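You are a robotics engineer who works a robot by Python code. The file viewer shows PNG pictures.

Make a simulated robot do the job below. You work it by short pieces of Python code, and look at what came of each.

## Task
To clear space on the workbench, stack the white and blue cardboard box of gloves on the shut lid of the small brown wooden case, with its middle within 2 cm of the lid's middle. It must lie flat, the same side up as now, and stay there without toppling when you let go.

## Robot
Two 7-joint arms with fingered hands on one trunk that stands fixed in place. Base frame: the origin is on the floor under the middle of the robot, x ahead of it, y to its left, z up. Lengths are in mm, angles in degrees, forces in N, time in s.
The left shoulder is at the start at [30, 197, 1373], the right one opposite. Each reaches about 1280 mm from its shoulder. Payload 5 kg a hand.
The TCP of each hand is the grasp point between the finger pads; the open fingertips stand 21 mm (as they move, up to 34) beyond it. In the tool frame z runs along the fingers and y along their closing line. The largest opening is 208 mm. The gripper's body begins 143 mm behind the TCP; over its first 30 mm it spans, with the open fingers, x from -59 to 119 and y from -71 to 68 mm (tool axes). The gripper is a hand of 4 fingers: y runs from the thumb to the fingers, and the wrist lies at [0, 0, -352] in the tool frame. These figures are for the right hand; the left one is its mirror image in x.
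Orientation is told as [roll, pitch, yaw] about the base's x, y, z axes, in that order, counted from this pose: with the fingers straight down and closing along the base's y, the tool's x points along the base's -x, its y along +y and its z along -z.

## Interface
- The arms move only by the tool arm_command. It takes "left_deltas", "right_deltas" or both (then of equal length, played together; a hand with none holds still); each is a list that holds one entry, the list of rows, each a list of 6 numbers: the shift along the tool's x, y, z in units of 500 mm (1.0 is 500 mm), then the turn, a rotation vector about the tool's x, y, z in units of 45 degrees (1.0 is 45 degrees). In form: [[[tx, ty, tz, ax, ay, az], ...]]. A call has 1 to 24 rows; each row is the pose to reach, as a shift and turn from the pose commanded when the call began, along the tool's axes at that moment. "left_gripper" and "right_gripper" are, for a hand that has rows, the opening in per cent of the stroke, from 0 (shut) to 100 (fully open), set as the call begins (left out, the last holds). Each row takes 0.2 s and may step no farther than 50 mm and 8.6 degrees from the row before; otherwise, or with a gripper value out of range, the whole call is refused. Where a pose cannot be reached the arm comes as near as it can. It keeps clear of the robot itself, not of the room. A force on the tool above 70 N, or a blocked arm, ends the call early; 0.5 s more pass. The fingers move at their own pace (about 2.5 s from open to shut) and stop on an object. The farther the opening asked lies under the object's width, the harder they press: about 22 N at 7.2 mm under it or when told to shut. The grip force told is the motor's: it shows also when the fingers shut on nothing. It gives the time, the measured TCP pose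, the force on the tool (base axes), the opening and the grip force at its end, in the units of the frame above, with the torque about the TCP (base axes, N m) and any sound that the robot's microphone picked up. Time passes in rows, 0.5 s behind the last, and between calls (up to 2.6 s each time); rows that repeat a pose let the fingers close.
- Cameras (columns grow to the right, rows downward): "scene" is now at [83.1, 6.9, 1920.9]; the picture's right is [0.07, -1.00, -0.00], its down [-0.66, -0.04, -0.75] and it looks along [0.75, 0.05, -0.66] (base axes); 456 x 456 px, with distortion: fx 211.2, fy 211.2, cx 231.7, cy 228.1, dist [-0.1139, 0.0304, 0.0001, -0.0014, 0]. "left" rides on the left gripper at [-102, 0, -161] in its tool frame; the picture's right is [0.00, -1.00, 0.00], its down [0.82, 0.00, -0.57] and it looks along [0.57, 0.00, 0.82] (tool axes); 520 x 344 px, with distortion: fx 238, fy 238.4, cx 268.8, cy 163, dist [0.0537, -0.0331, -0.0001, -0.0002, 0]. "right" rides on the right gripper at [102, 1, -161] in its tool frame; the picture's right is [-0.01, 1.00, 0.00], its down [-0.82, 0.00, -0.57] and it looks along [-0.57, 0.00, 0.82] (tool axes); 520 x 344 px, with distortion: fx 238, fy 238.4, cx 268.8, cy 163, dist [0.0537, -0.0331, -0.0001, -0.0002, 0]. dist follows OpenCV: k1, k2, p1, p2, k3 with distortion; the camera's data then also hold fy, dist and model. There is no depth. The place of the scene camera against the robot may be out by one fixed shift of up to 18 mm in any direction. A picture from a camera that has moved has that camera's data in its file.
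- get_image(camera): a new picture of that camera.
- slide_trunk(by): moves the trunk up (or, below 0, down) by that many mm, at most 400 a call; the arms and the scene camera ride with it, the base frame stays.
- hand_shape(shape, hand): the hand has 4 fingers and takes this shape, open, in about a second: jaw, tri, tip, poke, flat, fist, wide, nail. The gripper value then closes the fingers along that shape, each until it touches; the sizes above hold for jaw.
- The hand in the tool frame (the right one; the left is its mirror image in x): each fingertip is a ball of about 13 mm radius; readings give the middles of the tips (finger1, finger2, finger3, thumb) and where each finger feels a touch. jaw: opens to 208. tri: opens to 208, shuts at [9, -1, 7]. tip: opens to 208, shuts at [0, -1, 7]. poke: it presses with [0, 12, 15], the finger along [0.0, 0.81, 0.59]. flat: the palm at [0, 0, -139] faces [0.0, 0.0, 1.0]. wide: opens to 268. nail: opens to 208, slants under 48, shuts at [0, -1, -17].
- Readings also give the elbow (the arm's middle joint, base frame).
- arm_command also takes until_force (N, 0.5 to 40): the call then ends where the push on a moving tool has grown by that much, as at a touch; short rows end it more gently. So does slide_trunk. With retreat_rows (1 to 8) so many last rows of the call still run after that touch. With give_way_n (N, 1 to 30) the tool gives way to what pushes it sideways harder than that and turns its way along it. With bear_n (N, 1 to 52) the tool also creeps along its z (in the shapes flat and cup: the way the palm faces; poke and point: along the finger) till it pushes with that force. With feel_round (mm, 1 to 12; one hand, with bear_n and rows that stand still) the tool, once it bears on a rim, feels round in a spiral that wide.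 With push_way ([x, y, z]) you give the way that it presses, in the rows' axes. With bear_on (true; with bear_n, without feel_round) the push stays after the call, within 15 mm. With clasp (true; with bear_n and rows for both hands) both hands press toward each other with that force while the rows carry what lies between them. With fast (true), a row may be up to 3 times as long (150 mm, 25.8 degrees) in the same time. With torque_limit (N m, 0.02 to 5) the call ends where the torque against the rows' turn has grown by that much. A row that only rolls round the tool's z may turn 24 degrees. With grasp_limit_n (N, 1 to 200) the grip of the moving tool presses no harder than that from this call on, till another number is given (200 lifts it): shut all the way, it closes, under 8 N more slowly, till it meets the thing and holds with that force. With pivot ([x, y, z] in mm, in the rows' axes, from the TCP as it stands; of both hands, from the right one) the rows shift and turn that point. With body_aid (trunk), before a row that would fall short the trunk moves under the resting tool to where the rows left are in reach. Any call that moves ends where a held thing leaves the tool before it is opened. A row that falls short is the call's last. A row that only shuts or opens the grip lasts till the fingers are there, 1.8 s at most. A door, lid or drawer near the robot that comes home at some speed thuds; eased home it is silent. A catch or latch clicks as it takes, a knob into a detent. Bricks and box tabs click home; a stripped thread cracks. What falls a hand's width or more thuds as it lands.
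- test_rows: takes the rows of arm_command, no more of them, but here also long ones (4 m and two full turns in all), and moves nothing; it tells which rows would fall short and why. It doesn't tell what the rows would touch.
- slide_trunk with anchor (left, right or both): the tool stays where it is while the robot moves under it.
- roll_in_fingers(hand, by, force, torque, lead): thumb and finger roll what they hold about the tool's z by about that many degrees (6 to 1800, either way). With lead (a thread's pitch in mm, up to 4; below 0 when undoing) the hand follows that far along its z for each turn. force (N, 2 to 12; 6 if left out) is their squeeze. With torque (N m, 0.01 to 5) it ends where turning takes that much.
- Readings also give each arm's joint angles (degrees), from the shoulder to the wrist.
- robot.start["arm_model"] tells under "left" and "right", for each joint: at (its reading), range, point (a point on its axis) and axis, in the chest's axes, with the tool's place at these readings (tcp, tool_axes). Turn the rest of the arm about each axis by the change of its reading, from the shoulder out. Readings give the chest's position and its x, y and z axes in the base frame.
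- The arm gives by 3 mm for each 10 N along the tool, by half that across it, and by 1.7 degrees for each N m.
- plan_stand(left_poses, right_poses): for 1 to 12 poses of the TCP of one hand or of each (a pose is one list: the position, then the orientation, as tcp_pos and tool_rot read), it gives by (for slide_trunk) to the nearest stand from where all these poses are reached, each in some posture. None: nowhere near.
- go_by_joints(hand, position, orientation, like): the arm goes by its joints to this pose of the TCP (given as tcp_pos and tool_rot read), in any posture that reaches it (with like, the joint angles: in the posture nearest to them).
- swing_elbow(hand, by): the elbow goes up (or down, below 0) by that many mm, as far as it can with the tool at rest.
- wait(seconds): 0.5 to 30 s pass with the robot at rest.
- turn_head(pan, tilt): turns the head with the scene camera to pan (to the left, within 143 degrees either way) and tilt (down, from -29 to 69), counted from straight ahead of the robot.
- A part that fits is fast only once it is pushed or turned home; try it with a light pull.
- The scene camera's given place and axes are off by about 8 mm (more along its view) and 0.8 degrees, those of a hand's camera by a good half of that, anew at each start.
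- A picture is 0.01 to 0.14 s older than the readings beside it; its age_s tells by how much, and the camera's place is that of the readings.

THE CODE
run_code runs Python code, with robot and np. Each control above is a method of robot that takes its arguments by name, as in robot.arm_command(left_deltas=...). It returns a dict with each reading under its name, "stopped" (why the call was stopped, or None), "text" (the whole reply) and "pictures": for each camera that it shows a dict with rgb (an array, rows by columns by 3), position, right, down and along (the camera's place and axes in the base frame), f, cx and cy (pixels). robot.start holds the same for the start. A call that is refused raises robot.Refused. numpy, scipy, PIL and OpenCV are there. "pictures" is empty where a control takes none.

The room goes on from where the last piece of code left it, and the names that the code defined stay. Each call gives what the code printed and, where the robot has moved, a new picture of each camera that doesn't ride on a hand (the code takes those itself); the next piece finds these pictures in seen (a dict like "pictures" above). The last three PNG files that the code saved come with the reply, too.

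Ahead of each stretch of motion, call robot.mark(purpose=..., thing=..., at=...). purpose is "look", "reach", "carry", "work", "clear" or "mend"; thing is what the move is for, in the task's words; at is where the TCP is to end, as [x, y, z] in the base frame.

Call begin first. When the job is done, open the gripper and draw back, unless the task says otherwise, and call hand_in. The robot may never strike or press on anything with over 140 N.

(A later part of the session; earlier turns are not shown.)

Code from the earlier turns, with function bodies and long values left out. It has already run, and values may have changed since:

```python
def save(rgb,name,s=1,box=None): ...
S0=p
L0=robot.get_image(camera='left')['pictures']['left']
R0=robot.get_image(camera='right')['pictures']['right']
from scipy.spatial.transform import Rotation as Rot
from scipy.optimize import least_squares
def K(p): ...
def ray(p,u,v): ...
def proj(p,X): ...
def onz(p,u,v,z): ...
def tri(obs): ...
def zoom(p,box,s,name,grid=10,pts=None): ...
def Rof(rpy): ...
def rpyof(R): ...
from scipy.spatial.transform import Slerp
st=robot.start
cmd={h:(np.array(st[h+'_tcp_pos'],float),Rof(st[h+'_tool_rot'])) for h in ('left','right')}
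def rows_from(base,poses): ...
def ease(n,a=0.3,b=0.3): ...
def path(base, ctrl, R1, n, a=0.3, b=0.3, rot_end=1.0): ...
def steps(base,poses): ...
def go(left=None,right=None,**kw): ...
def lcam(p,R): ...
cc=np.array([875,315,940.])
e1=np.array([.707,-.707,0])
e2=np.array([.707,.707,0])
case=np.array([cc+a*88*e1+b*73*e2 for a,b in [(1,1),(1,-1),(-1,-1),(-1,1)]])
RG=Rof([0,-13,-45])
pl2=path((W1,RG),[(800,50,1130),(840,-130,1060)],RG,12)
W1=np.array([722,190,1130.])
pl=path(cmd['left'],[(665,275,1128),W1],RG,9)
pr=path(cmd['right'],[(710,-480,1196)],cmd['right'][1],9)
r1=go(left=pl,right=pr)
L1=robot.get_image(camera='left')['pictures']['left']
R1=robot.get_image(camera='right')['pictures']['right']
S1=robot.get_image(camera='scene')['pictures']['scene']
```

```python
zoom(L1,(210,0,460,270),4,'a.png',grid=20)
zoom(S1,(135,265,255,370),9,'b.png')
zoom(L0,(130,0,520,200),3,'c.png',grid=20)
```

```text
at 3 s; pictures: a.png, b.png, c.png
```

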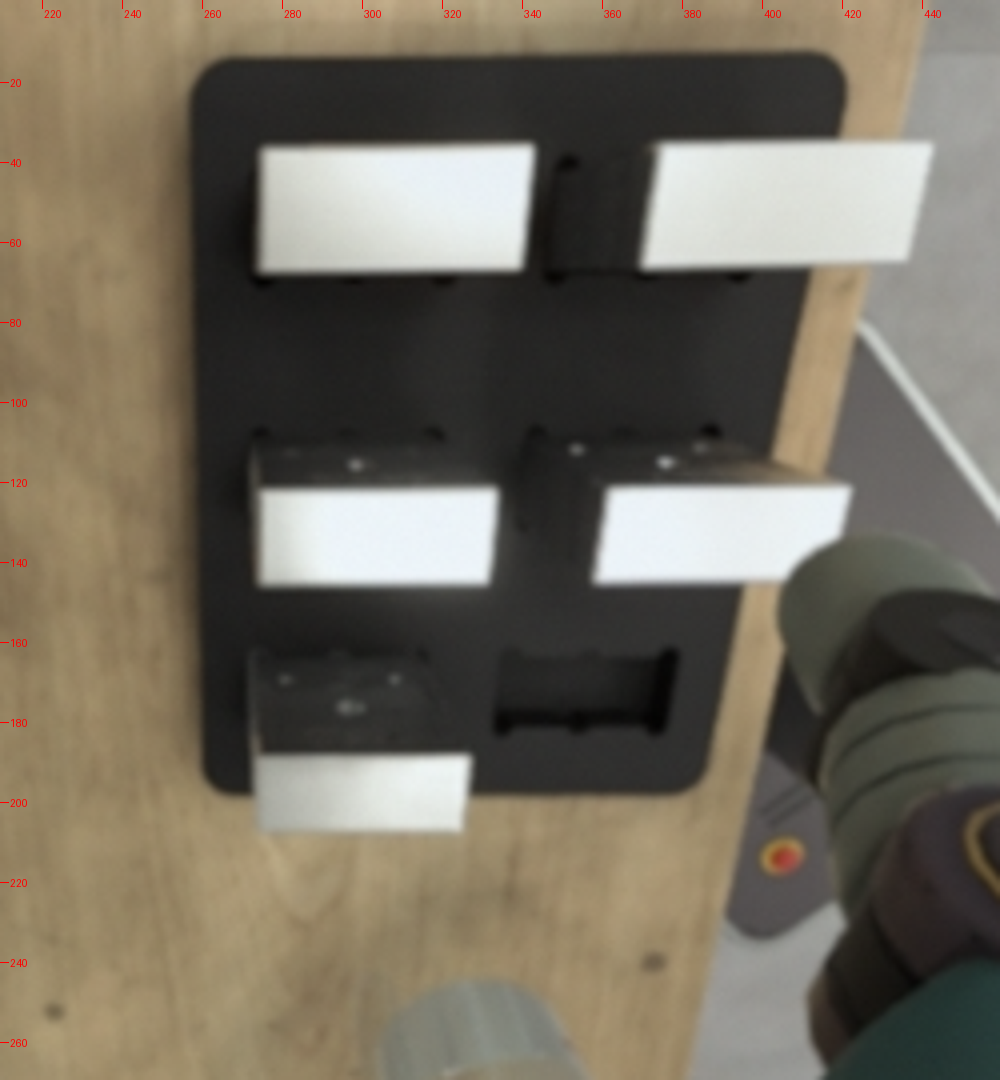

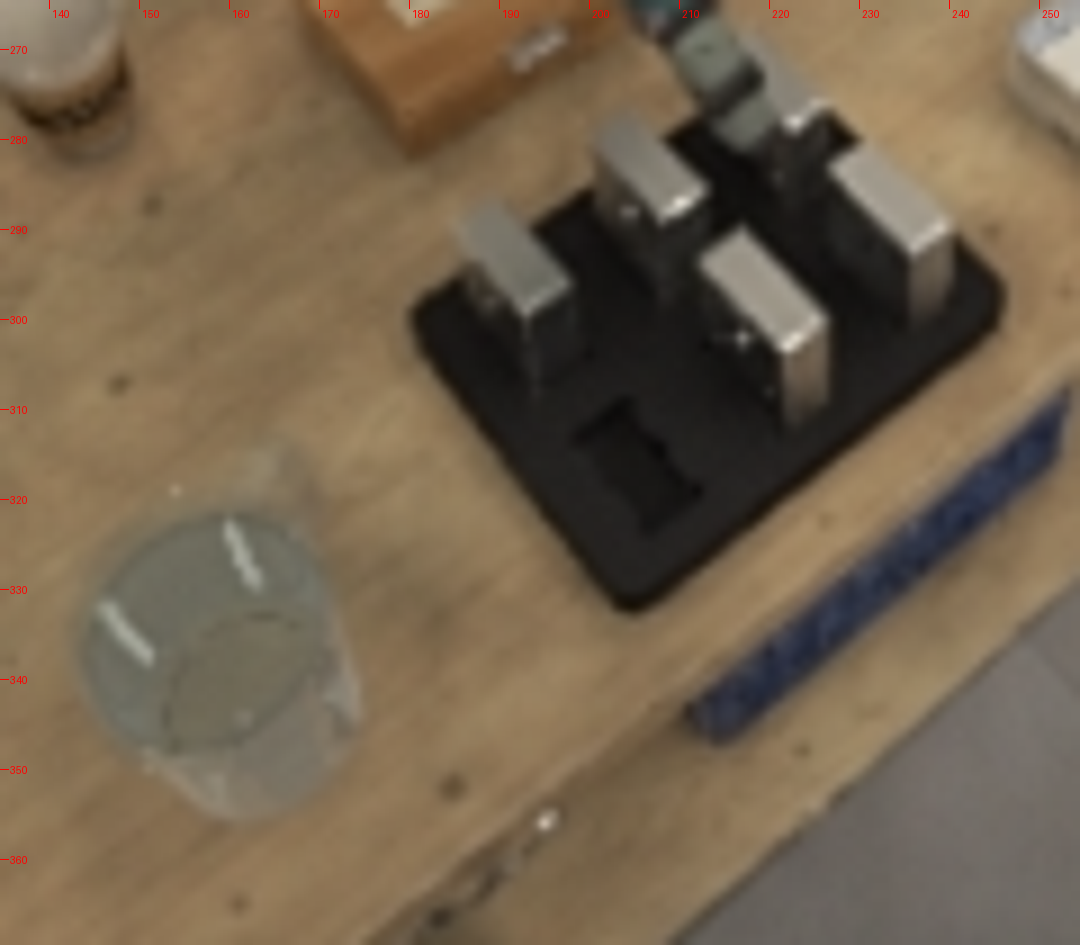

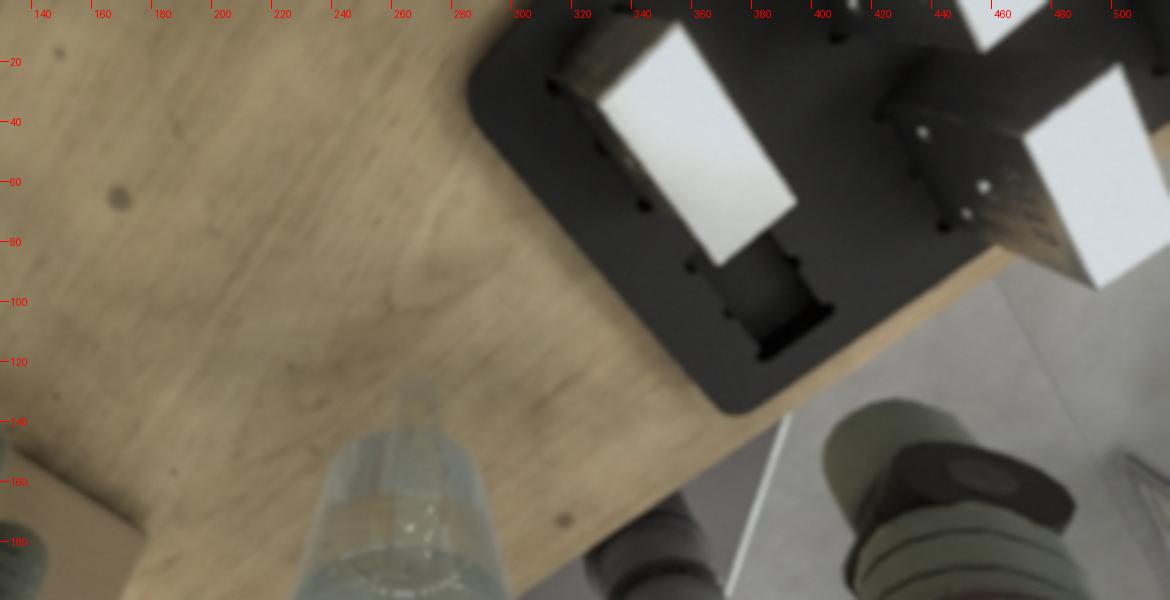

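```python
IM=dict(S0=S0,S1=S1,L0=L0,L1=L1,R0=R0,R1=R1)
OBS={ # name:(level,{img:(u,v)})
'kA':('T',dict(L1=(223,252.5),S1=(147.7,307.2),L0=(169.2,65.5))),
'kB':('T',dict(L1=(373,240.3),S1=(184.8,351.9),L0=(317.5,172.8))),
'kC':('T',dict(L1=(420.3,71.3),S1=(226.1,322.2))),
'kD':('T',dict(L1=(171.3,225.5),S1=(151.4,287.3),L0=(149.2,17.3))),
'k1':('T',dict(R0=(355.2,52.5),S0=(271.5,281.2))),
'k2':('T',dict(R0=(277.5,123.5),S0=(291.8,264),R1=(337.5,161.3))),
'k3':('T',dict(R0=(460,6),S0=(244.7,290),R1=(511.5,69.5),S1=(244.6,290.2))),
'p1':('T',dict(R0=(282.8,130.3),R1=(341.3,166.5),S1=(289.7,262.1))),
'p2':('T',dict(R0=(306.3,149.8),R1=(360.8,182.5),S1=(280.1,255.3))),
'p3':('T',dict(R0=(268.8,182.8),R1=(321.8,210),S1=(291.1,245.3))),
'p4':('T',dict(R0=(245.3,166.3),R1=(302.3,196),S1=(300.7,251.7))),
'q1':('T',dict(R0=(232.8,178.3),R1=(288.5,206.3),S1=(305.3,248.3))),
'q2':('T',dict(R0=(253.8,195.3),R1=(305.5,220.5),S1=(296.7,242.1))),
'q3':('T',dict(R0=(220.3,218.3),R1=(271.3,240),S1=(307.3,233.5))),
'q4':('T',dict(R0=(198.8,203.3),R1=(254.3,227.5),S1=(316.1,239.7))),
'b1fr':('B',dict(L1=(273.8,188.8),L0=(355.8,6.8))),
'b1nr':('B',dict(L1=(327.5,188.3),L0=(395.5,66.8),S1=(198.1,295.8))),
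'b1nl':('B',dict(L1=(325.3,207.5),L0=(369.2,88.2),S1=(193.1,299.3))),
'b1fl':('B',dict(L1=(273.8,207.5),L0=(329.2,33.8))),
'b2fr':('B',dict(L1=(361.5,121.3),L0=(502.2,20.5),S1=(216.9,289.9))),
'b2fl':('B',dict(L1=(358,145.5),L0=(470.5,44.8),S1=(212.1,293.6))),
'b2nr':('B',dict(L1=(422.5,120.8),S1=(226.5,299.9))),
'b2nl':('B',dict(L0=(495.8,96.2),S1=(221.9,303.6))),
'b3nl':('B',dict(L1=(332,146),L0=(457.2,16.8))),
'b4fl':('B',dict(L1=(369.8,66.8),S1=(226.6,283.4))),
'b4nr':('B',dict(L1=(443,35),S1=(240.3,289.5))),
'b4nl':('B',dict(L1=(436.3,64.8),S1=(236.2,292.8))),
'cfr':('C',dict(L1=(64.8,32.8),S0=(193.6,246.9))),
'cnr':('C',dict(L1=(175.7,32.8),S0=(206.9,260.2))),
'cnl':('C',dict(L1=(193.8,171.3),S1=(179.6,277.4))),
'cfl':('C',dict(S1=(167.0,262.9))),
'cnlb':('T',dict(L1=(203.2,158.7),S1=(180.2,282.6))),
'lfr':('C',dict(L1=(112.3,66.3),S0=(193.1,254.2))),
'lnr':('C',dict(L1=(140.5,66.5),S0=(196.1,257.8),S1=(195.9,257.7))),
'lnl':('C',dict(L1=(155.8,147.5),S0=(180.3,267.5),S1=(180.1,267.6))),
'logo':('G',dict(R0=(370,94.5),S0=(269.8,267))),
'gfr':('G',dict(R0=(344.5,160),S0=(272,250))),
'gfl':('G',dict(R0=(454.5,82),S0=(247,268.3))),
'gsl':(None,dict(R0=(421.5,24),R1=(484.5,92.5))),
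'gsr':(None,dict(R0=(307,121.5),R1=(373.8,165.3))),
'gnlb':(None,dict(R0=(403,19),R1=(462,80.8),S0=(261,287.5))),
'gnrb':(None,dict(R0=(302.5,109),R1=(363,149.5))),
}
def corr(p,x):
    A=np.stack([p['right'],p['down'],p['along']],1); q=dict(p)
    q['position']=p['position']+A@x[:3]; B=A@Rot.from_rotvec(x[3:],degrees=True).as_matrix()
    q['right'],q['down'],q['along']=B.T; return q
def bundle():
    names=list(OBS); lv=['T','B','C','G']; l0=[895,1010,945,952]; ims=list(IM)
    X0=[]
    for n in names:
        l,o=OBS[n]; k=list(o)[0]; X0.append(onz(IM[k],*o[k],l0[lv.index(l)] if l else 920))
    ni=len(ims)
    def un(x):
        m=dict(S=x[0:6],L=x[6:12],R=x[12:18]); d=x[22:22+6*ni].reshape(ni,6)
        return m,x[18:22],{k:corr(IM[k],m[k[0]]+d[i]) for i,k in enumerate(ims)},x[22+6*ni:].reshape(-1,3),d
    def f(x):
        m,L,C,X,d=un(x)
        r=[m['S']/[10,10,12,.6,.6,.6],m['L']/[3,3,4,.35,.35,.35],m['R']/[3,3,4,.35,.35,.35],(d/[.8,.8,.8,.1,.1,.1]).ravel()]
        for k in ims:
            idx=[i for i,n in enumerate(names) if k in OBS[n][1]]
            if idx: r.append(((proj(C[k],X[idx])-np.array([OBS[names[i]][1][k] for i in idx]))/0.5).ravel())
        r.append(np.array([(X[i,2]-L[lv.index(OBS[n][0])])/0.7 for i,n in enumerate(names) if OBS[n][0]]))
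        return np.concatenate(r)
    s=least_squares(f,np.r_[np.zeros(18),l0,np.zeros(6*ni),np.ravel(X0)],loss='soft_l1')
    m,L,C,X,d=un(s.x); cov=np.linalg.inv(s.jac.T@s.jac); sd=np.sqrt(np.diag(cov))
    print('rms',np.sqrt(np.mean(s.fun**2)),'max',abs(s.fun).max()); print({k:v.round(2).tolist() for k,v in m.items()}); print(dict(zip(lv,L.round(1))),sd[18:22])
    return m,dict(zip(lv,L)),C,dict(zip(names,X)),dict(zip(names,sd[22+6*ni:].reshape(-1,3)))
M,LV,C,X,SD=bundle()
for n in X:
    if n[0] in 'clg': print(n,X[n],SD[n])
print('lid middle',(X['cfr']+X['cnl'])/2,(X['cfl']+X['cnr'])/2,'label',(X['lfr']+X['lnl'])/2)
for a,b in [('cnl','cnr'),('cnr','cfr'),('gfl','gfr'),('gsl','gsr'),('gnlb','gnrb'),('gnlb','gfl'),('gnrb','gfr')]:
    d=X[b]-X[a]; print(a,b,np.hypot(*d[:2]).round(1),np.degrees(np.arctan2(d[1],d[0])).round(1))
```

```text
rms 3.827068535357717 max 46.79646174546872
{'S': [-3.6, -9.68, 4.27, -0.38, 0.21, -0.71], 'L': [0.52, -1.77, 9.9, 0.19, -0.29, 0.23], 'R': [1.3, 3.81, -0.88, -0.27, 0.35, 0.12]}
{'T': np.float64(899.5), 'B': np.float64(1017.3), 'C': np.float64(957.2), 'G': np.float64(964.9)} [4.9 4.8 6.2 5.5]
cfr [971.5 299.2 957.1] [5.9 3.7 6.2]
cnr [873.2 201.1 957.1] [4.2 2.7 6.2]
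cnl [740.  336.  957.2] [3.4 3.8 6.2]
cfl [830.7 430.6 957.2] [6.2 5.2 6.2]
cnlb [739.9 337.  899.6] [3.5 3.2 5. ]
lfr [908.5 291.4 957.2] [5.  3.5 6.2]
lnr [882.6 265.8 957.2] [4.5 3.2 6.2]
lnl [804.2 345.  957.2] [3.9 3.8 6.2]
logo [ 843.6 -164.8  964.9] [4.  3.  5.6]
gfr [ 974.8 -183.3  965. ] [5.  3.3 5.6]
gfl [825.2 -35.  964.9] [3.9 3.4 5.5]
gsl [ 744.  -117.9  965.9] [3.5 3.7 6.1]
gsr [ 888.4 -265.5  969.6] [4.5 3.3 6. ]
gnlb [ 742.3 -117.4  907.1] [3.6 3.  5.6]
gnrb [ 891.4 -265.2  905.2] [4.8 3.5 7.1]
lid middle [855.7 317.6 957.2] [852.  315.9 957.2] label [856.4 318.2 957.2]
cnl cnr 189.6 -45.4
cnr cfr 138.8 44.9
gfl gfr 210.6 -44.8
gsl gsr 206.5 -45.6
gnlb gnrb 210.0 -44.8
gnlb gfl 116.8 44.8
gnrb gfr 116.9 44.5
at 3 s; pictures: none, as the robot has not moved
```

```python
for n,(l,o) in OBS.items():
    for k,uv in o.items():
        e=proj(C[k],X[n])[0]-uv
        if np.hypot(*e)>1: print(n,k,e)
OBS['kD'][1].pop('L0')
M,LV,C,X,SD=bundle()
for n in X:
    if n[0] in 'clg': print(n,X[n],SD[n])
print('lid middle',(X['cfr']+X['cnl'])/2,(X['cfl']+X['cnr'])/2,'label',(X['lfr']+X['lnl'])/2)
print('box',(X['gfl']+X['gfr']+X['gnlb']+X['gnrb'])/4)
# fingertips as a check on the left camera's mount
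Rl=Rof(r1['left_tool_rot']); T=np.array(r1['left_tcp_pos'])+np.array(r1['left_fingertips'])@Rl.T
print(proj(L1,T),proj(C['L1'],T),proj(S1,T),proj(C['S1'],T))
print('radius px',[238*13/np.linalg.norm(t-L1['position']) for t in T])
import itertools
def sph(c,r=13):
    d=c-C['L1']['position']; d/=np.linalg.norm(d); a=np.cross(d,[0,0,1]); a/=np.linalg.norm(a); b=np.cross(d,a)
    return [c+r*(a*np.cos(t)+b*np.sin(t)) for t in np.linspace(0,6.28,16)]
pts=proj(C['L1'],np.concatenate([sph(t) for t in T]))
zoom(L1,(0,60,520,260),3,'a.png',grid=20,pts=pts)
```

```text
kC S1 [14.8 -9.5]
kD L1 [23.4 10.7]
kD S1 [-0.8  8.2]
kD L0 [ 0.1 -6.9]
rms 2.088043580743779 max 29.588933259239184
{'S': [-4.26, -5.78, 5.4, -0.22, 0.26, -0.64], 'L': [-0.37, -2.75, 10.45, 0.08, -0.19, 0.18], 'R': [1.54, 3.47, -1.38, -0.25, 0.34, 0.16]}
{'T': np.float64(900.1), 'B': np.float64(1015.9), 'C': np.float64(957.6), 'G': np.float64(965.2)} [5.1 4.9 6.2 5.6]
cfr [971.  298.8 957.5] [5.7 3.7 6.3]
cnr [873.3 201.2 957.5] [4.1 2.6 6.3]
cnl [740.5 335.6 957.6] [3.3 3.7 6.2]
cfl [831.  429.6 957.6] [6.1 5.2 6.3]
cnlb [740.3 336.6 900.1] [3.4 3.1 5.1]
lfr [908.4 291.1 957.6] [4.8 3.4 6.3]
lnr [882.6 265.6 957.6] [4.4 3.1 6.3]
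lnl [804.5 344.5 957.6] [3.8 3.8 6.2]
logo [ 843.  -164.5  965.1] [3.8 3.  5.7]
gfr [ 974.1 -183.2  965.2] [4.8 3.3 5.7]
gfl [824.7 -34.8 965.1] [3.7 3.4 5.6]
gsl [ 743.4 -117.7  966.3] [3.4 3.7 6.2]
gsr [ 887.6 -265.3  970. ] [4.3 3.3 6.1]
gnlb [ 741.7 -117.   907.4] [3.5 3.1 5.7]
gnrb [ 890.6 -265.1  905.7] [4.7 3.6 7.1]
lid middle [855.7 317.2 957.5] [852.1 315.4 957.5] label [856.4 317.8 957.6]
box [ 857.8 -150.   935.9]
[[102.9 101.7]
 [122.8 147.4]
 [137.6 183.2]
 [416.7 150.4]] [[ 93.4 103.4]
 [115.8 151.4]
 [132.1 188.6]
 [426.6 153.5]] [[195.2 244. ]
 [189.4 248.6]
 [183.7 253.2]
 [217.7 277.5]] [[194.7 244. ]
 [188.9 248.6]
 [183.1 253.1]
 [217.1 278.1]]
radius px [np.float64(14.505178375584292), np.float64(13.583189890031536), np.float64(12.575250769297321), np.float64(13.622275169406223)]
at 3 s; pictures: a.png
```

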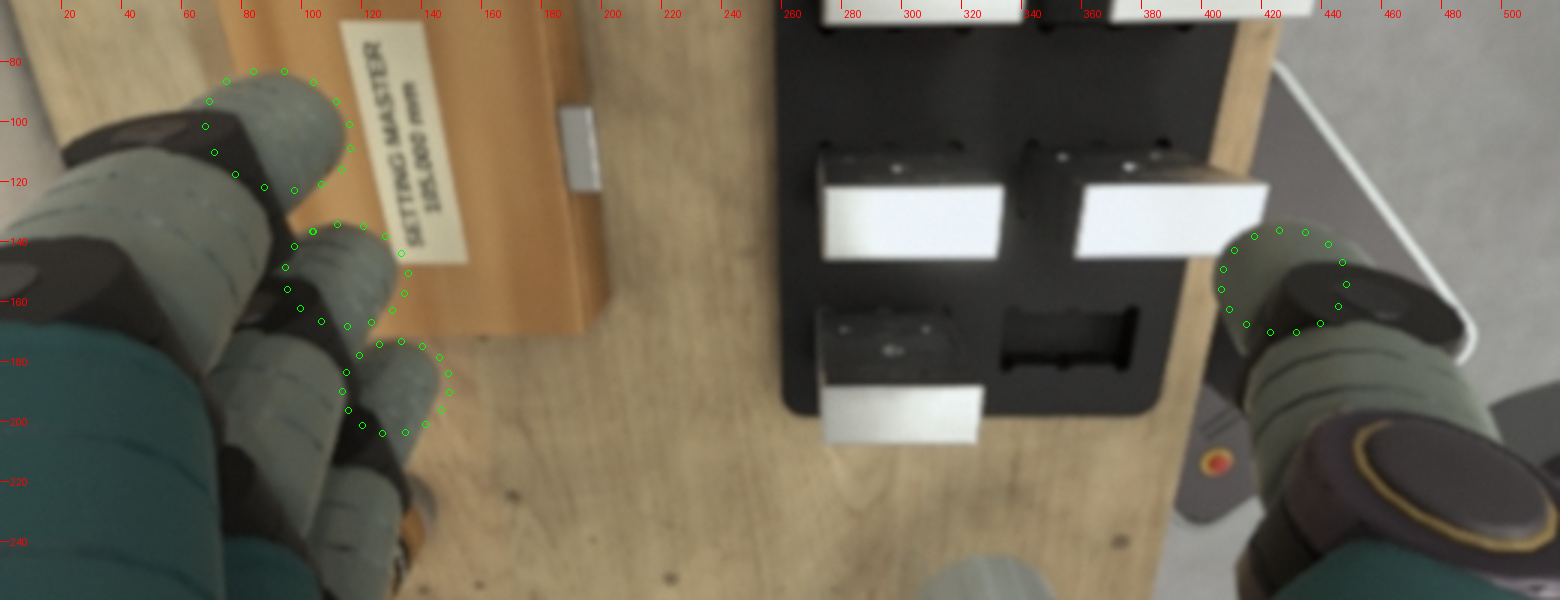

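```python
OBS.pop('kC')
M,LV,C,X,SD=bundle()
print('lid middle',(X['cfr']+X['cnl'])/2,'label',(X['lfr']+X['lnl'])/2,'box',(X['gfl']+X['gfr']+X['gnlb']+X['gnrb'])/4)
PG=np.array([846,-138,1035.])
pl=path(cmd['left'],[(790,40,1135),(835,-127,1125),PG],RG,12,a=.25,b=.35); print(steps(cmd['left'],pl))
for p,R in pl: print(p,p+R@[0,-110,18])
robot.mark(purpose='reach',thing='white and blue cardboard box of gloves',at=[855,-147,956])
r2=go(left=pl,left_gripper=82)
L2=robot.get_image(camera='left')['pictures']['left']
S2=robot.get_image(camera='scene')['pictures']['scene']
save(L2['rgb'],'l.png',2);save(S2['rgb'],'s.png',5,(120,170,350,370))
```

```text
rms 0.37075243223171894 max 2.517187831590086
{'S': [-2.89, -5.12, 4.78, -0.2, 0.22, -0.51], 'L': [-1.01, -3.22, 10.07, 0.04, -0.18, 0.17], 'R': [1.73, 2.94, -1.46, -0.2, 0.34, 0.2]}
{'T': np.float64(900.0), 'B': np.float64(1015.2), 'C': np.float64(957.0), 'G': np.float64(965.2)} [5.1 4.9 6.2 5.7]
lid middle [856.6 317.8 957. ] label [857.3 318.4 957.1] box [ 856.9 -149.9  935.9]
(np.float64(43.649061487907126), np.float64(1.0289817173236696e-14))
[ 725.7  181.8 1130.3] [ 650.8  101.1 1112.7]
[ 735.6  159.1 1130.8] [ 660.7   78.4 1113.3]
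[ 751.1  121.7 1131. ] [ 676.2   41.1 1113.5]
[ 767.    81.1 1130.1] [ 692.1    0.4 1112.6]
[ 782.1   40.2 1127.5] [ 707.2  -40.4 1110. ]
[ 796.6   -0.7 1122.7] [ 721.7  -81.3 1105.2]
[ 810.5  -41.2 1114.6] [ 735.6 -121.9 1097. ]
[ 823.8  -80.5 1101.1] [ 748.9 -161.2 1083.6]
[ 835.2 -113.5 1080.5] [ 760.3 -194.1 1062.9]
[ 842.2 -131.3 1057.5] [ 767.3 -211.9 1040. ]
[ 845.  -136.8 1042.2] [ 770.1 -217.4 1024.7]
[ 846. -138. 1035.] [ 771.1 -218.6 1017.5]
clock: 5.9
left_tcp_pos: [842.4, -140.0, 1036.4]
left_tool_rot: [0.0, -12.8, -45.4]
left_wrist_force: [-0.2, 0.2, 0.2]
left_ft_torque: [-0.03, -0.05, -0.01]
left_grip_width: 170.5
left_grip_force: 0.1
left_shape: jaw
left_fingertips: [[-37.0, 97.5, 8.2], [-0.5, 98.4, 8.8], [37.0, 98.1, 9.4], [-0.1, -101.3, 6.7]]
left_joint angles: [-24.0, 62.4, -8.1, 70.5, -8.9, 42.6, 69.9]
left_elbow: [436.9, 96.0, 1602.5]
right_tcp_pos: [708.7, -481.7, 1196.1]
right_tool_rot: [0.2, 0.1, -0.1]
right_wrist_force: [-0.1, -0.5, 0.1]
right_ft_torque: [0.05, 0.02, -0.01]
right_grip_width: 208.1
right_grip_force: 0.1
right_shape: jaw
right_fingertips: [[36.8, 115.3, 9.0], [0.3, 116.0, 9.1], [-37.6, 116.7, 8.8], [0.2, -118.9, 6.9]]
right_joint angles: [18.4, 29.9, 2.7, 82.2, -23.0, 63.9, -96.6]
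right_elbow: [292.7, -413.3, 1711.9]
left joints allow a turn about the tool's z of: [270.0, -130.0]
trunk travel left (down, up): [-225.0, 265.0]
chest position: [6.8, -2.7, 1370.3]
chest axes: [[1.0, -0.0002, -0.0047], [0.0002, 1.0, 0.0021], [0.0047, -0.0021, 1.0]]
head pan, tilt: [3.8, 41.4]
at 6 s; pictures: scene, l.png, s.png
```

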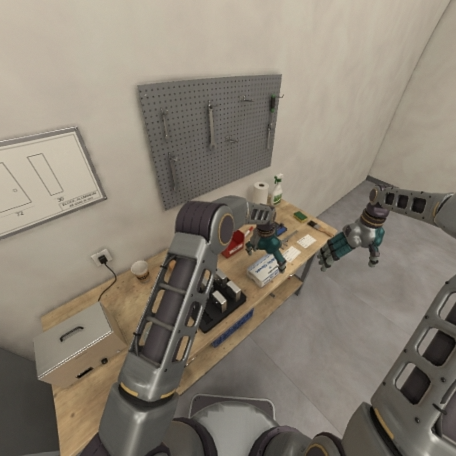

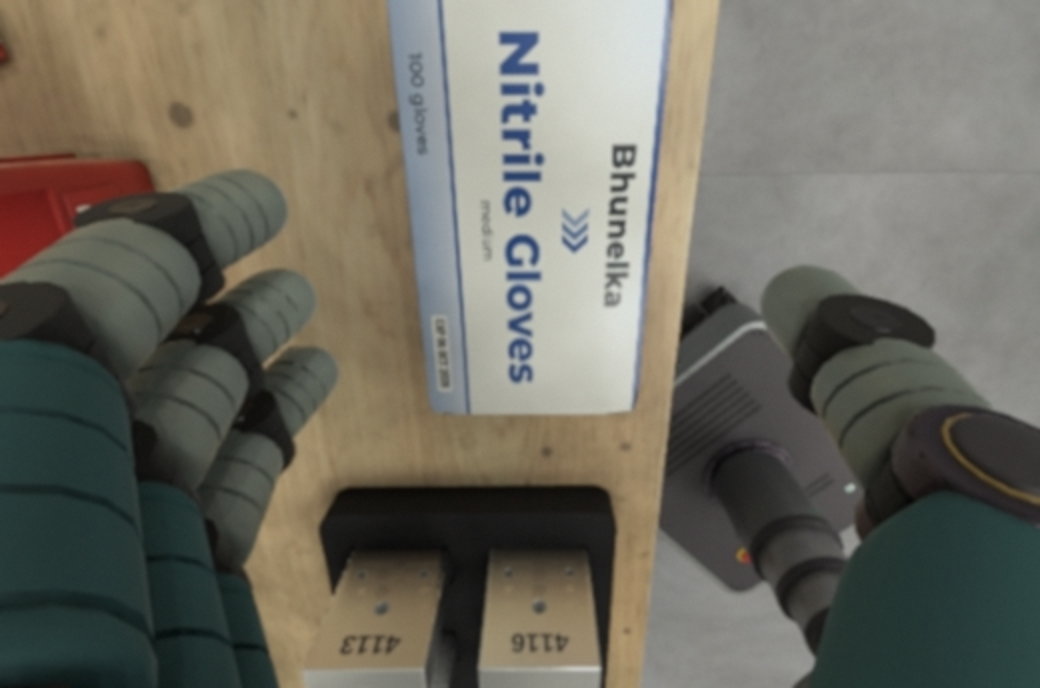

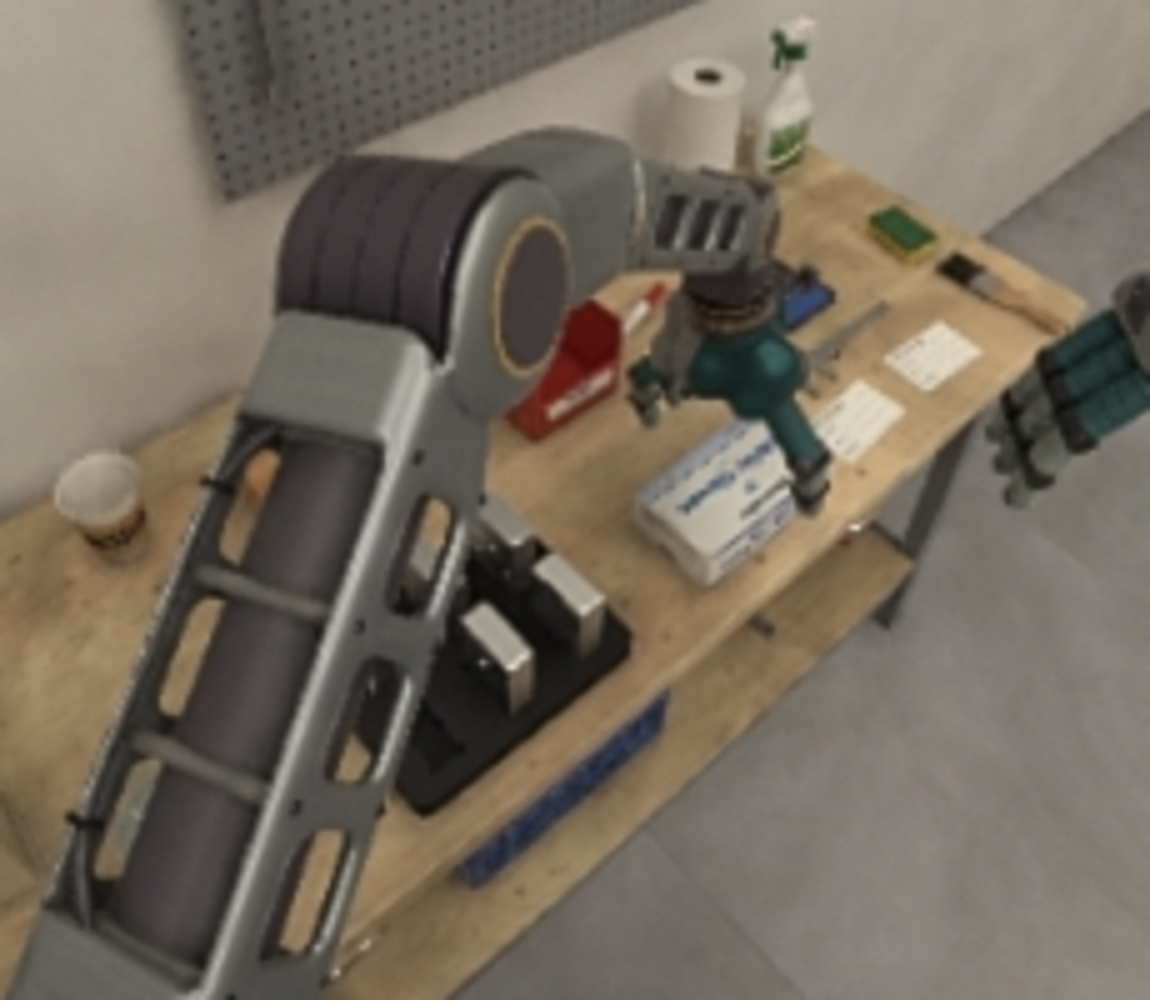

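```python
IM['L2']=L2
OBS['logo'][1]['L2']=(287.3,115.3); OBS['k3'][1]['L2']=(273.3,225.8); OBS['gfl'][1]['L2']=(215.3,206.3)
OBS['k4']=('T',dict(L2=(312.8,222.8),R1=(498.3,46.3)))
OBS['k5']=('T',dict(L2=(89.8,56.8),S0=(248.5,248)))
OBS['k6']=('T',dict(L2=(145.8,56.8),R0=(376.5,150.2)))
OBS['kC']=('T',dict(L2=(313.3,315.3),L1=(420.3,71.3)))
M,LV,C,X,SD=bundle()
for n,(l,o) in OBS.items():
    for k,uv in o.items():
        e=proj(C[k],X[n])[0]-uv
        if np.hypot(*e)>1: print(n,k,e)
print('lid middle',(X['cfr']+X['cnl'])/2,'label',(X['lfr']+X['lnl'])/2,'box',(X['gfl']+X['gfr']+X['gnlb']+X['gnrb'])/4, 'logo',X['logo'])
e1=np.array([1,-1,0])/2**.5; e2=np.array([1,1,0])/2**.5
for n,uv in [('fl',(215.3,206.3)),('nl',(316.5,205.3)),('f top',(194,0)),('n top',(336.5,0))]:
    q=onz(C['L2'],*uv,LV['G']-1); print(n,q,(q@e1).round(1),(q@e2).round(1))
for n in ['gfl','gfr','gnlb','gnrb','gsl','gsr','logo']: print(n,(X[n]@e1).round(1),(X[n]@e2).round(1),X[n][2].round(1))
zoom(L2,(180,0,360,230),4,'a.png')
```

```text
rms 3.1393375798061536 max 45.74692984603212
{'S': [-10.11, -5.01, 7.08, -0.16, 0.52, -0.8], 'L': [0.98, -2.03, 11.63, -0.02, -0.15, 0.0], 'R': [2.38, 3.11, -1.85, -0.44, 0.37, 0.11]}
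{'T': np.float64(905.0), 'B': np.float64(1017.9), 'C': np.float64(963.8), 'G': np.float64(968.1)} [4.8 4.7 6.2 4.8]
kC L2 [  0.4 -22.9]
lid middle [851.2 314.9 963.8] label [851.9 315.5 963.8] box [ 857.3 -150.3  939. ] logo [ 841.9 -165.3  968.3]
fl [824.3 -34.9 967.1] 607.6 558.2
nl [ 742.9 -118.1  967.1] 608.8 441.9
f top [ 964.8 -175.5  967.1] 806.3 558.1
n top [ 881.4 -258.6  967.1] 806.1 440.4
gfl 608.0 557.9 967.9
gfr 817.5 558.6 968.2
gnlb 607.7 441.5 910.2
gnrb 816.6 442.0 909.5
gsl 609.4 441.7 969.3
gsr 814.5 439.6 973.3
logo 712.2 478.5 968.3
at 6 s; pictures: a.png
```

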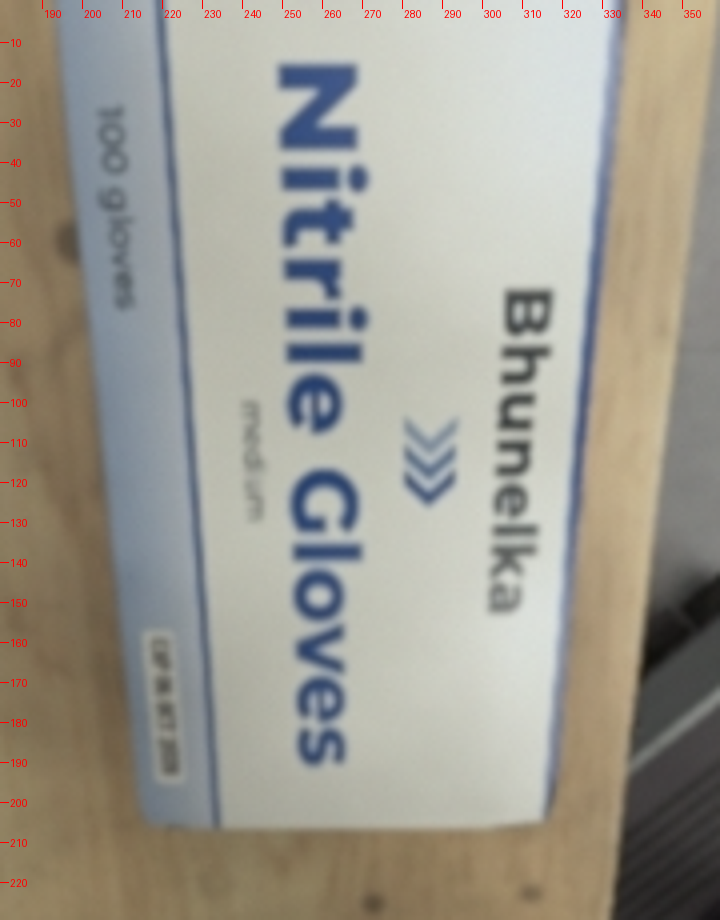

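```python
OBS.pop('kC')
M,LV,C,X,SD=bundle()
for n,(l,o) in OBS.items():
    for k,uv in o.items():
        e=proj(C[k],X[n])[0]-uv
        if np.hypot(*e)>1: print(n,k,e)
print('lid middle',(X['cfr']+X['cnl'])/2,'label',(X['lfr']+X['lnl'])/2,'box',(X['gfl']+X['gfr']+X['gnlb']+X['gnrb'])/4, 'logo',X['logo'])
for n,uv in [('fl',(215.3,206.3)),('nl',(317.5,205.3)),('f top',(193.5,0)),('n top',(336.5,0))]:
    q=onz(C['L2'],*uv,LV['G']-1); print(n,q,(q@e1).round(1),(q@e2).round(1))
for n in ['gfl','gfr','gnlb','gnrb','gsl','gsr','logo']: print(n,(X[n]@e1).round(1),(X[n]@e2).round(1),X[n][2].round(1))
```

```text
rms 0.37798603226348193 max 2.8604088466880104
{'S': [-5.9, -4.24, 5.48, -0.17, 0.31, -0.72], 'L': [-0.51, -2.85, 11.44, 0.02, -0.11, 0.1], 'R': [0.91, 3.17, -2.14, -0.32, 0.41, 0.15]}
{'T': np.float64(900.4), 'B': np.float64(1015.3), 'C': np.float64(957.6), 'G': np.float64(964.8)} [4.8 4.8 6.1 4.9]
lid middle [854.7 317.3 957.6] label [855.4 317.8 957.6] box [ 858.1 -149.3  935.6] logo [ 842.8 -164.3  964.9]
fl [825.3 -32.1 963.8] 606.3 560.8
nl [ 741.7 -117.   963.8] 607.2 441.7
f top [ 967.6 -174.6  963.8] 807.7 560.7
n top [ 882.6 -259.   963.8] 807.3 441.0
gfl 606.9 560.3 964.6
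gfr 818.4 560.1 964.9
gnlb 606.8 441.9 907.3
gnrb 817.2 442.6 905.7
gsl 608.4 442.5 966.3
gsr 815.2 440.1 970.2
logo 712.1 479.7 964.9
at 6 s; pictures: none, as the robot has not moved
```

```python
cmd['left']=(np.array(r2['left_tcp_pos']),Rof(r2['left_tool_rot']))
G=np.array([857.6,-147,946.])
pl=path(cmd['left'],[(855,-146,1000),G],RG,6,a=.3,b=.5); print(steps(cmd['left'],pl))
robot.mark(purpose='reach',thing='white and blue cardboard box of gloves',at=G.tolist())
r3=go(left=pl,left_gripper=74)
if not r3['stopped'] and np.linalg.norm(np.array(r3['left_tcp_pos'])-G)<6:
    r4=go(left=[cmd['left']],left_gripper=0,grasp_limit_n=18)
L3=robot.get_image(camera='left')['pictures']['left']
S3=robot.get_image(camera='scene')['pictures']['scene']
save(L3['rgb'],'l.png',2);save(S3['rgb'],'s.png',8,(210,200,330,310))
```

```text
(np.float64(23.582834058773336), np.float64(0.11428787243115213))
clock: 7.5
left_tcp_pos: [859.4, -145.0, 947.3]
left_tool_rot: [-0.1, -13.3, -44.8]
left_wrist_force: [-0.4, -0.1, -0.4]
left_ft_torque: [0.0, 0.02, 0.03]
left_grip_width: 153.2
left_grip_force: 0.2
left_shape: jaw
left_fingertips: [[-37.0, 88.7, 8.7], [-0.4, 89.3, 7.6], [37.3, 88.8, 7.6], [-0.4, -90.9, 5.3]]
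left_joint angles: [-21.7, 70.7, -8.2, 65.5, -8.3, 38.6, 69.1]
left_elbow: [465.0, 81.4, 1539.0]
right_tcp_pos: [708.5, -481.6, 1196.2]
right_tool_rot: [0.2, 0.1, -0.1]
right_wrist_force: [-0.7, 0.3, -0.1]
right_ft_torque: [-0.01, 0.01, 0.0]
right_grip_width: 208.1
right_grip_force: 0.1
right_shape: jaw
right_fingertips: [[36.8, 115.3, 9.0], [0.3, 116.0, 9.1], [-37.6, 116.7, 8.8], [0.2, -118.9, 6.9]]
right_joint angles: [18.5, 29.8, 2.7, 82.2, -23.0, 63.9, -96.6]
right_elbow: [293.3, -409.1, 1715.4]
left joints allow a turn about the tool's z of: [270.0, -130.0]
trunk travel left (down, up): [-225.0, 265.0]
chest position: [6.7, -2.7, 1370.4]
chest axes: [[1.0, 0.0, -0.0047], [0.0, 1.0, 0.0021], [0.0047, -0.0021, 1.0]]
head pan, tilt: [3.8, 41.4]
clock: 10.7
left_tcp_pos: [859.5, -145.0, 946.6]
left_tool_rot: [0.0, -13.3, -44.7]
left_wrist_force: [-0.7, -0.6, -0.6]
left_mean force: [-0.01, -0.13, 0.13]
left_ft_torque: [0.1, -0.1, 0.05]
left_grip_width: 111.5
left_grip_force: 17.9
left_shape: jaw
left_fingertips: [[-37.3, 60.7, 7.7], [-0.2, 60.4, 8.4], [37.6, 61.9, 8.4], [-0.4, -80.7, 5.2]]
left_touch: [[-37.3, 51.0, 8.3], [-0.2, 50.8, 7.3], [37.3, 51.2, 7.8], [0.5, -69.1, 4.6]]
left_joint angles: [-21.7, 70.8, -8.4, 65.5, -8.3, 38.5, 69.2]
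left_elbow: [464.9, 81.2, 1538.6]
right_tcp_pos: [708.5, -479.5, 1195.9]
right_tool_rot: [0.2, 0.1, 0.0]
right_wrist_force: [-0.1, -0.3, 0.5]
right_mean force: [0.04, -0.04, -0.09]
right_ft_torque: [0.0, -0.01, -0.02]
right_grip_width: 208.1
right_grip_force: 0.0
right_shape: jaw
right_fingertips: [[36.8, 115.3, 9.0], [0.3, 116.0, 9.1], [-37.6, 116.7, 8.8], [0.2, -118.9, 6.9]]
right_joint angles: [18.4, 29.9, 2.7, 82.2, -23.1, 63.9, -96.6]
right_elbow: [293.3, -409.1, 1715.4]
left joints allow a turn about the tool's z of: [270.0, -130.0]
trunk travel left (down, up): [-225.0, 265.0]
chest position: [7.0, -2.8, 1370.3]
chest axes: [[1.0, 0.0, -0.0049], [0.0, 1.0, 0.0021], [0.0049, -0.0021, 1.0]]
head pan, tilt: [3.8, 41.4]
at 11 s; pictures: scene, l.png, s.png
```

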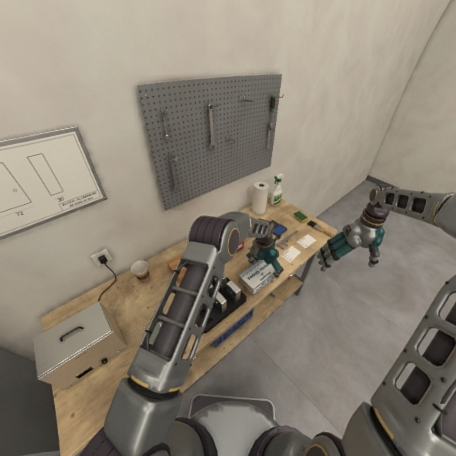

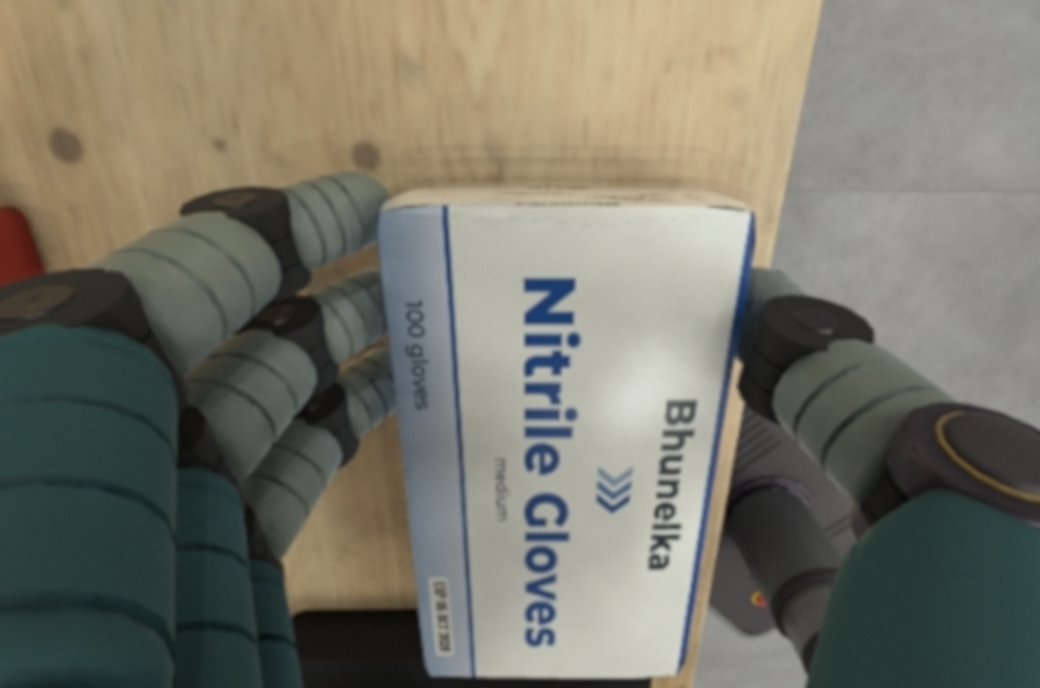

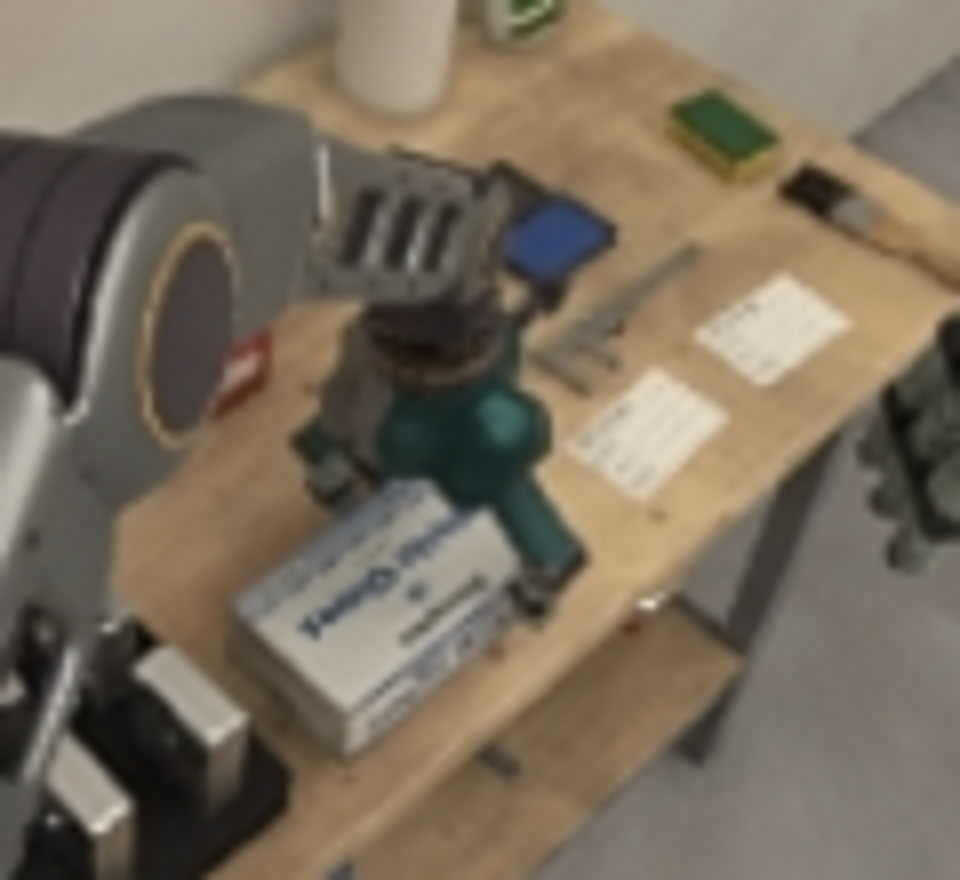

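```python
L3c=corr(L3,M['L']); S3c=corr(S3,M['S'])
for n,uv in [('fr',(190.5,103)),('nr',(377,105.5)),('nl',(341.5,337.5)),('fl',(212,337.5)),('logo',(307,245))]:
    q=onz(L3c,*uv,LV['G']-1); print(n,q,(q@e1).round(1),(q@e2).round(1))
for n,uv in [('k5',(32.5,72.3)),('k6',(109.5,72.3))]: print(n,onz(L3c,*uv,LV['T']),X[n])
for n,uv in [('fl',(238.8,275.5)),('nl',(252.8,289)),('logo',(262,273.8))]:
    q=onz(S3c,*uv,LV['G']-1); print('S',n,q,(q@e1).round(1),(q@e2).round(1))
print(tri([(L3c,307,245),(S3c,262,273.8)]))
q=onz(C['L2'],235,243.5,LV['T']); print('tray edge',q@e1)
for b in ['b4nr','b4fl']: print(b,X[b]@e1,X[b]@e2,X[b][2])
print('tcp',np.array(r4['left_tcp_pos'])@e1,np.array(r4['left_tcp_pos'])@e2)
La=robot.get_image(camera='left')['pictures']['left']; Sa=robot.get_image(camera='scene')['pictures']['scene']; Ra=robot.get_image(camera='right')['pictures']['right']
save(La['rgb'],'l.png',2); save(Ra['rgb'],'r.png',2)
im=np.hstack([S2['rgb'][170:370,120:350],Sa['rgb'][170:370,120:350]]); save(im,'s.png',4)
```

```text
fr [ 924.3 -138.3  963.8] 751.4 555.8
nr [ 843.3 -218.5  963.8] 750.8 441.8
nl [691.5 -71.2 963.8] 539.3 438.7
fl [775.6  14.5 963.8] 538.2 558.7
logo [ 793.1 -118.1  963.8] 644.3 477.3
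k5 [1038.2  -44.7  900.4] [1038.5  -45.1  900.4]
k6 [993.8 -89.9 900.4] [993.7 -90.2 900.3]
S fl [772.7   8.1 963.8] 540.6 552.1
S nl [693.2 -68.3 963.8] 538.5 441.9
S logo [ 793.1 -119.   963.8] 645.0 476.7
(array([ 793.1, -118.6,  964.1]), [array([ 0.5, -0.2]), array([-0.1, -0. ])])
tray edge 498.08164620756077
b4nr 464.55211699358813 462.6148235156669 1015.1835394495736
b4fl 434.8741739171485 533.2195622996344 1015.2093684469233
tcp 710.288761701887 505.2277951577882
at 11 s; pictures: l.png, r.png, s.png
```

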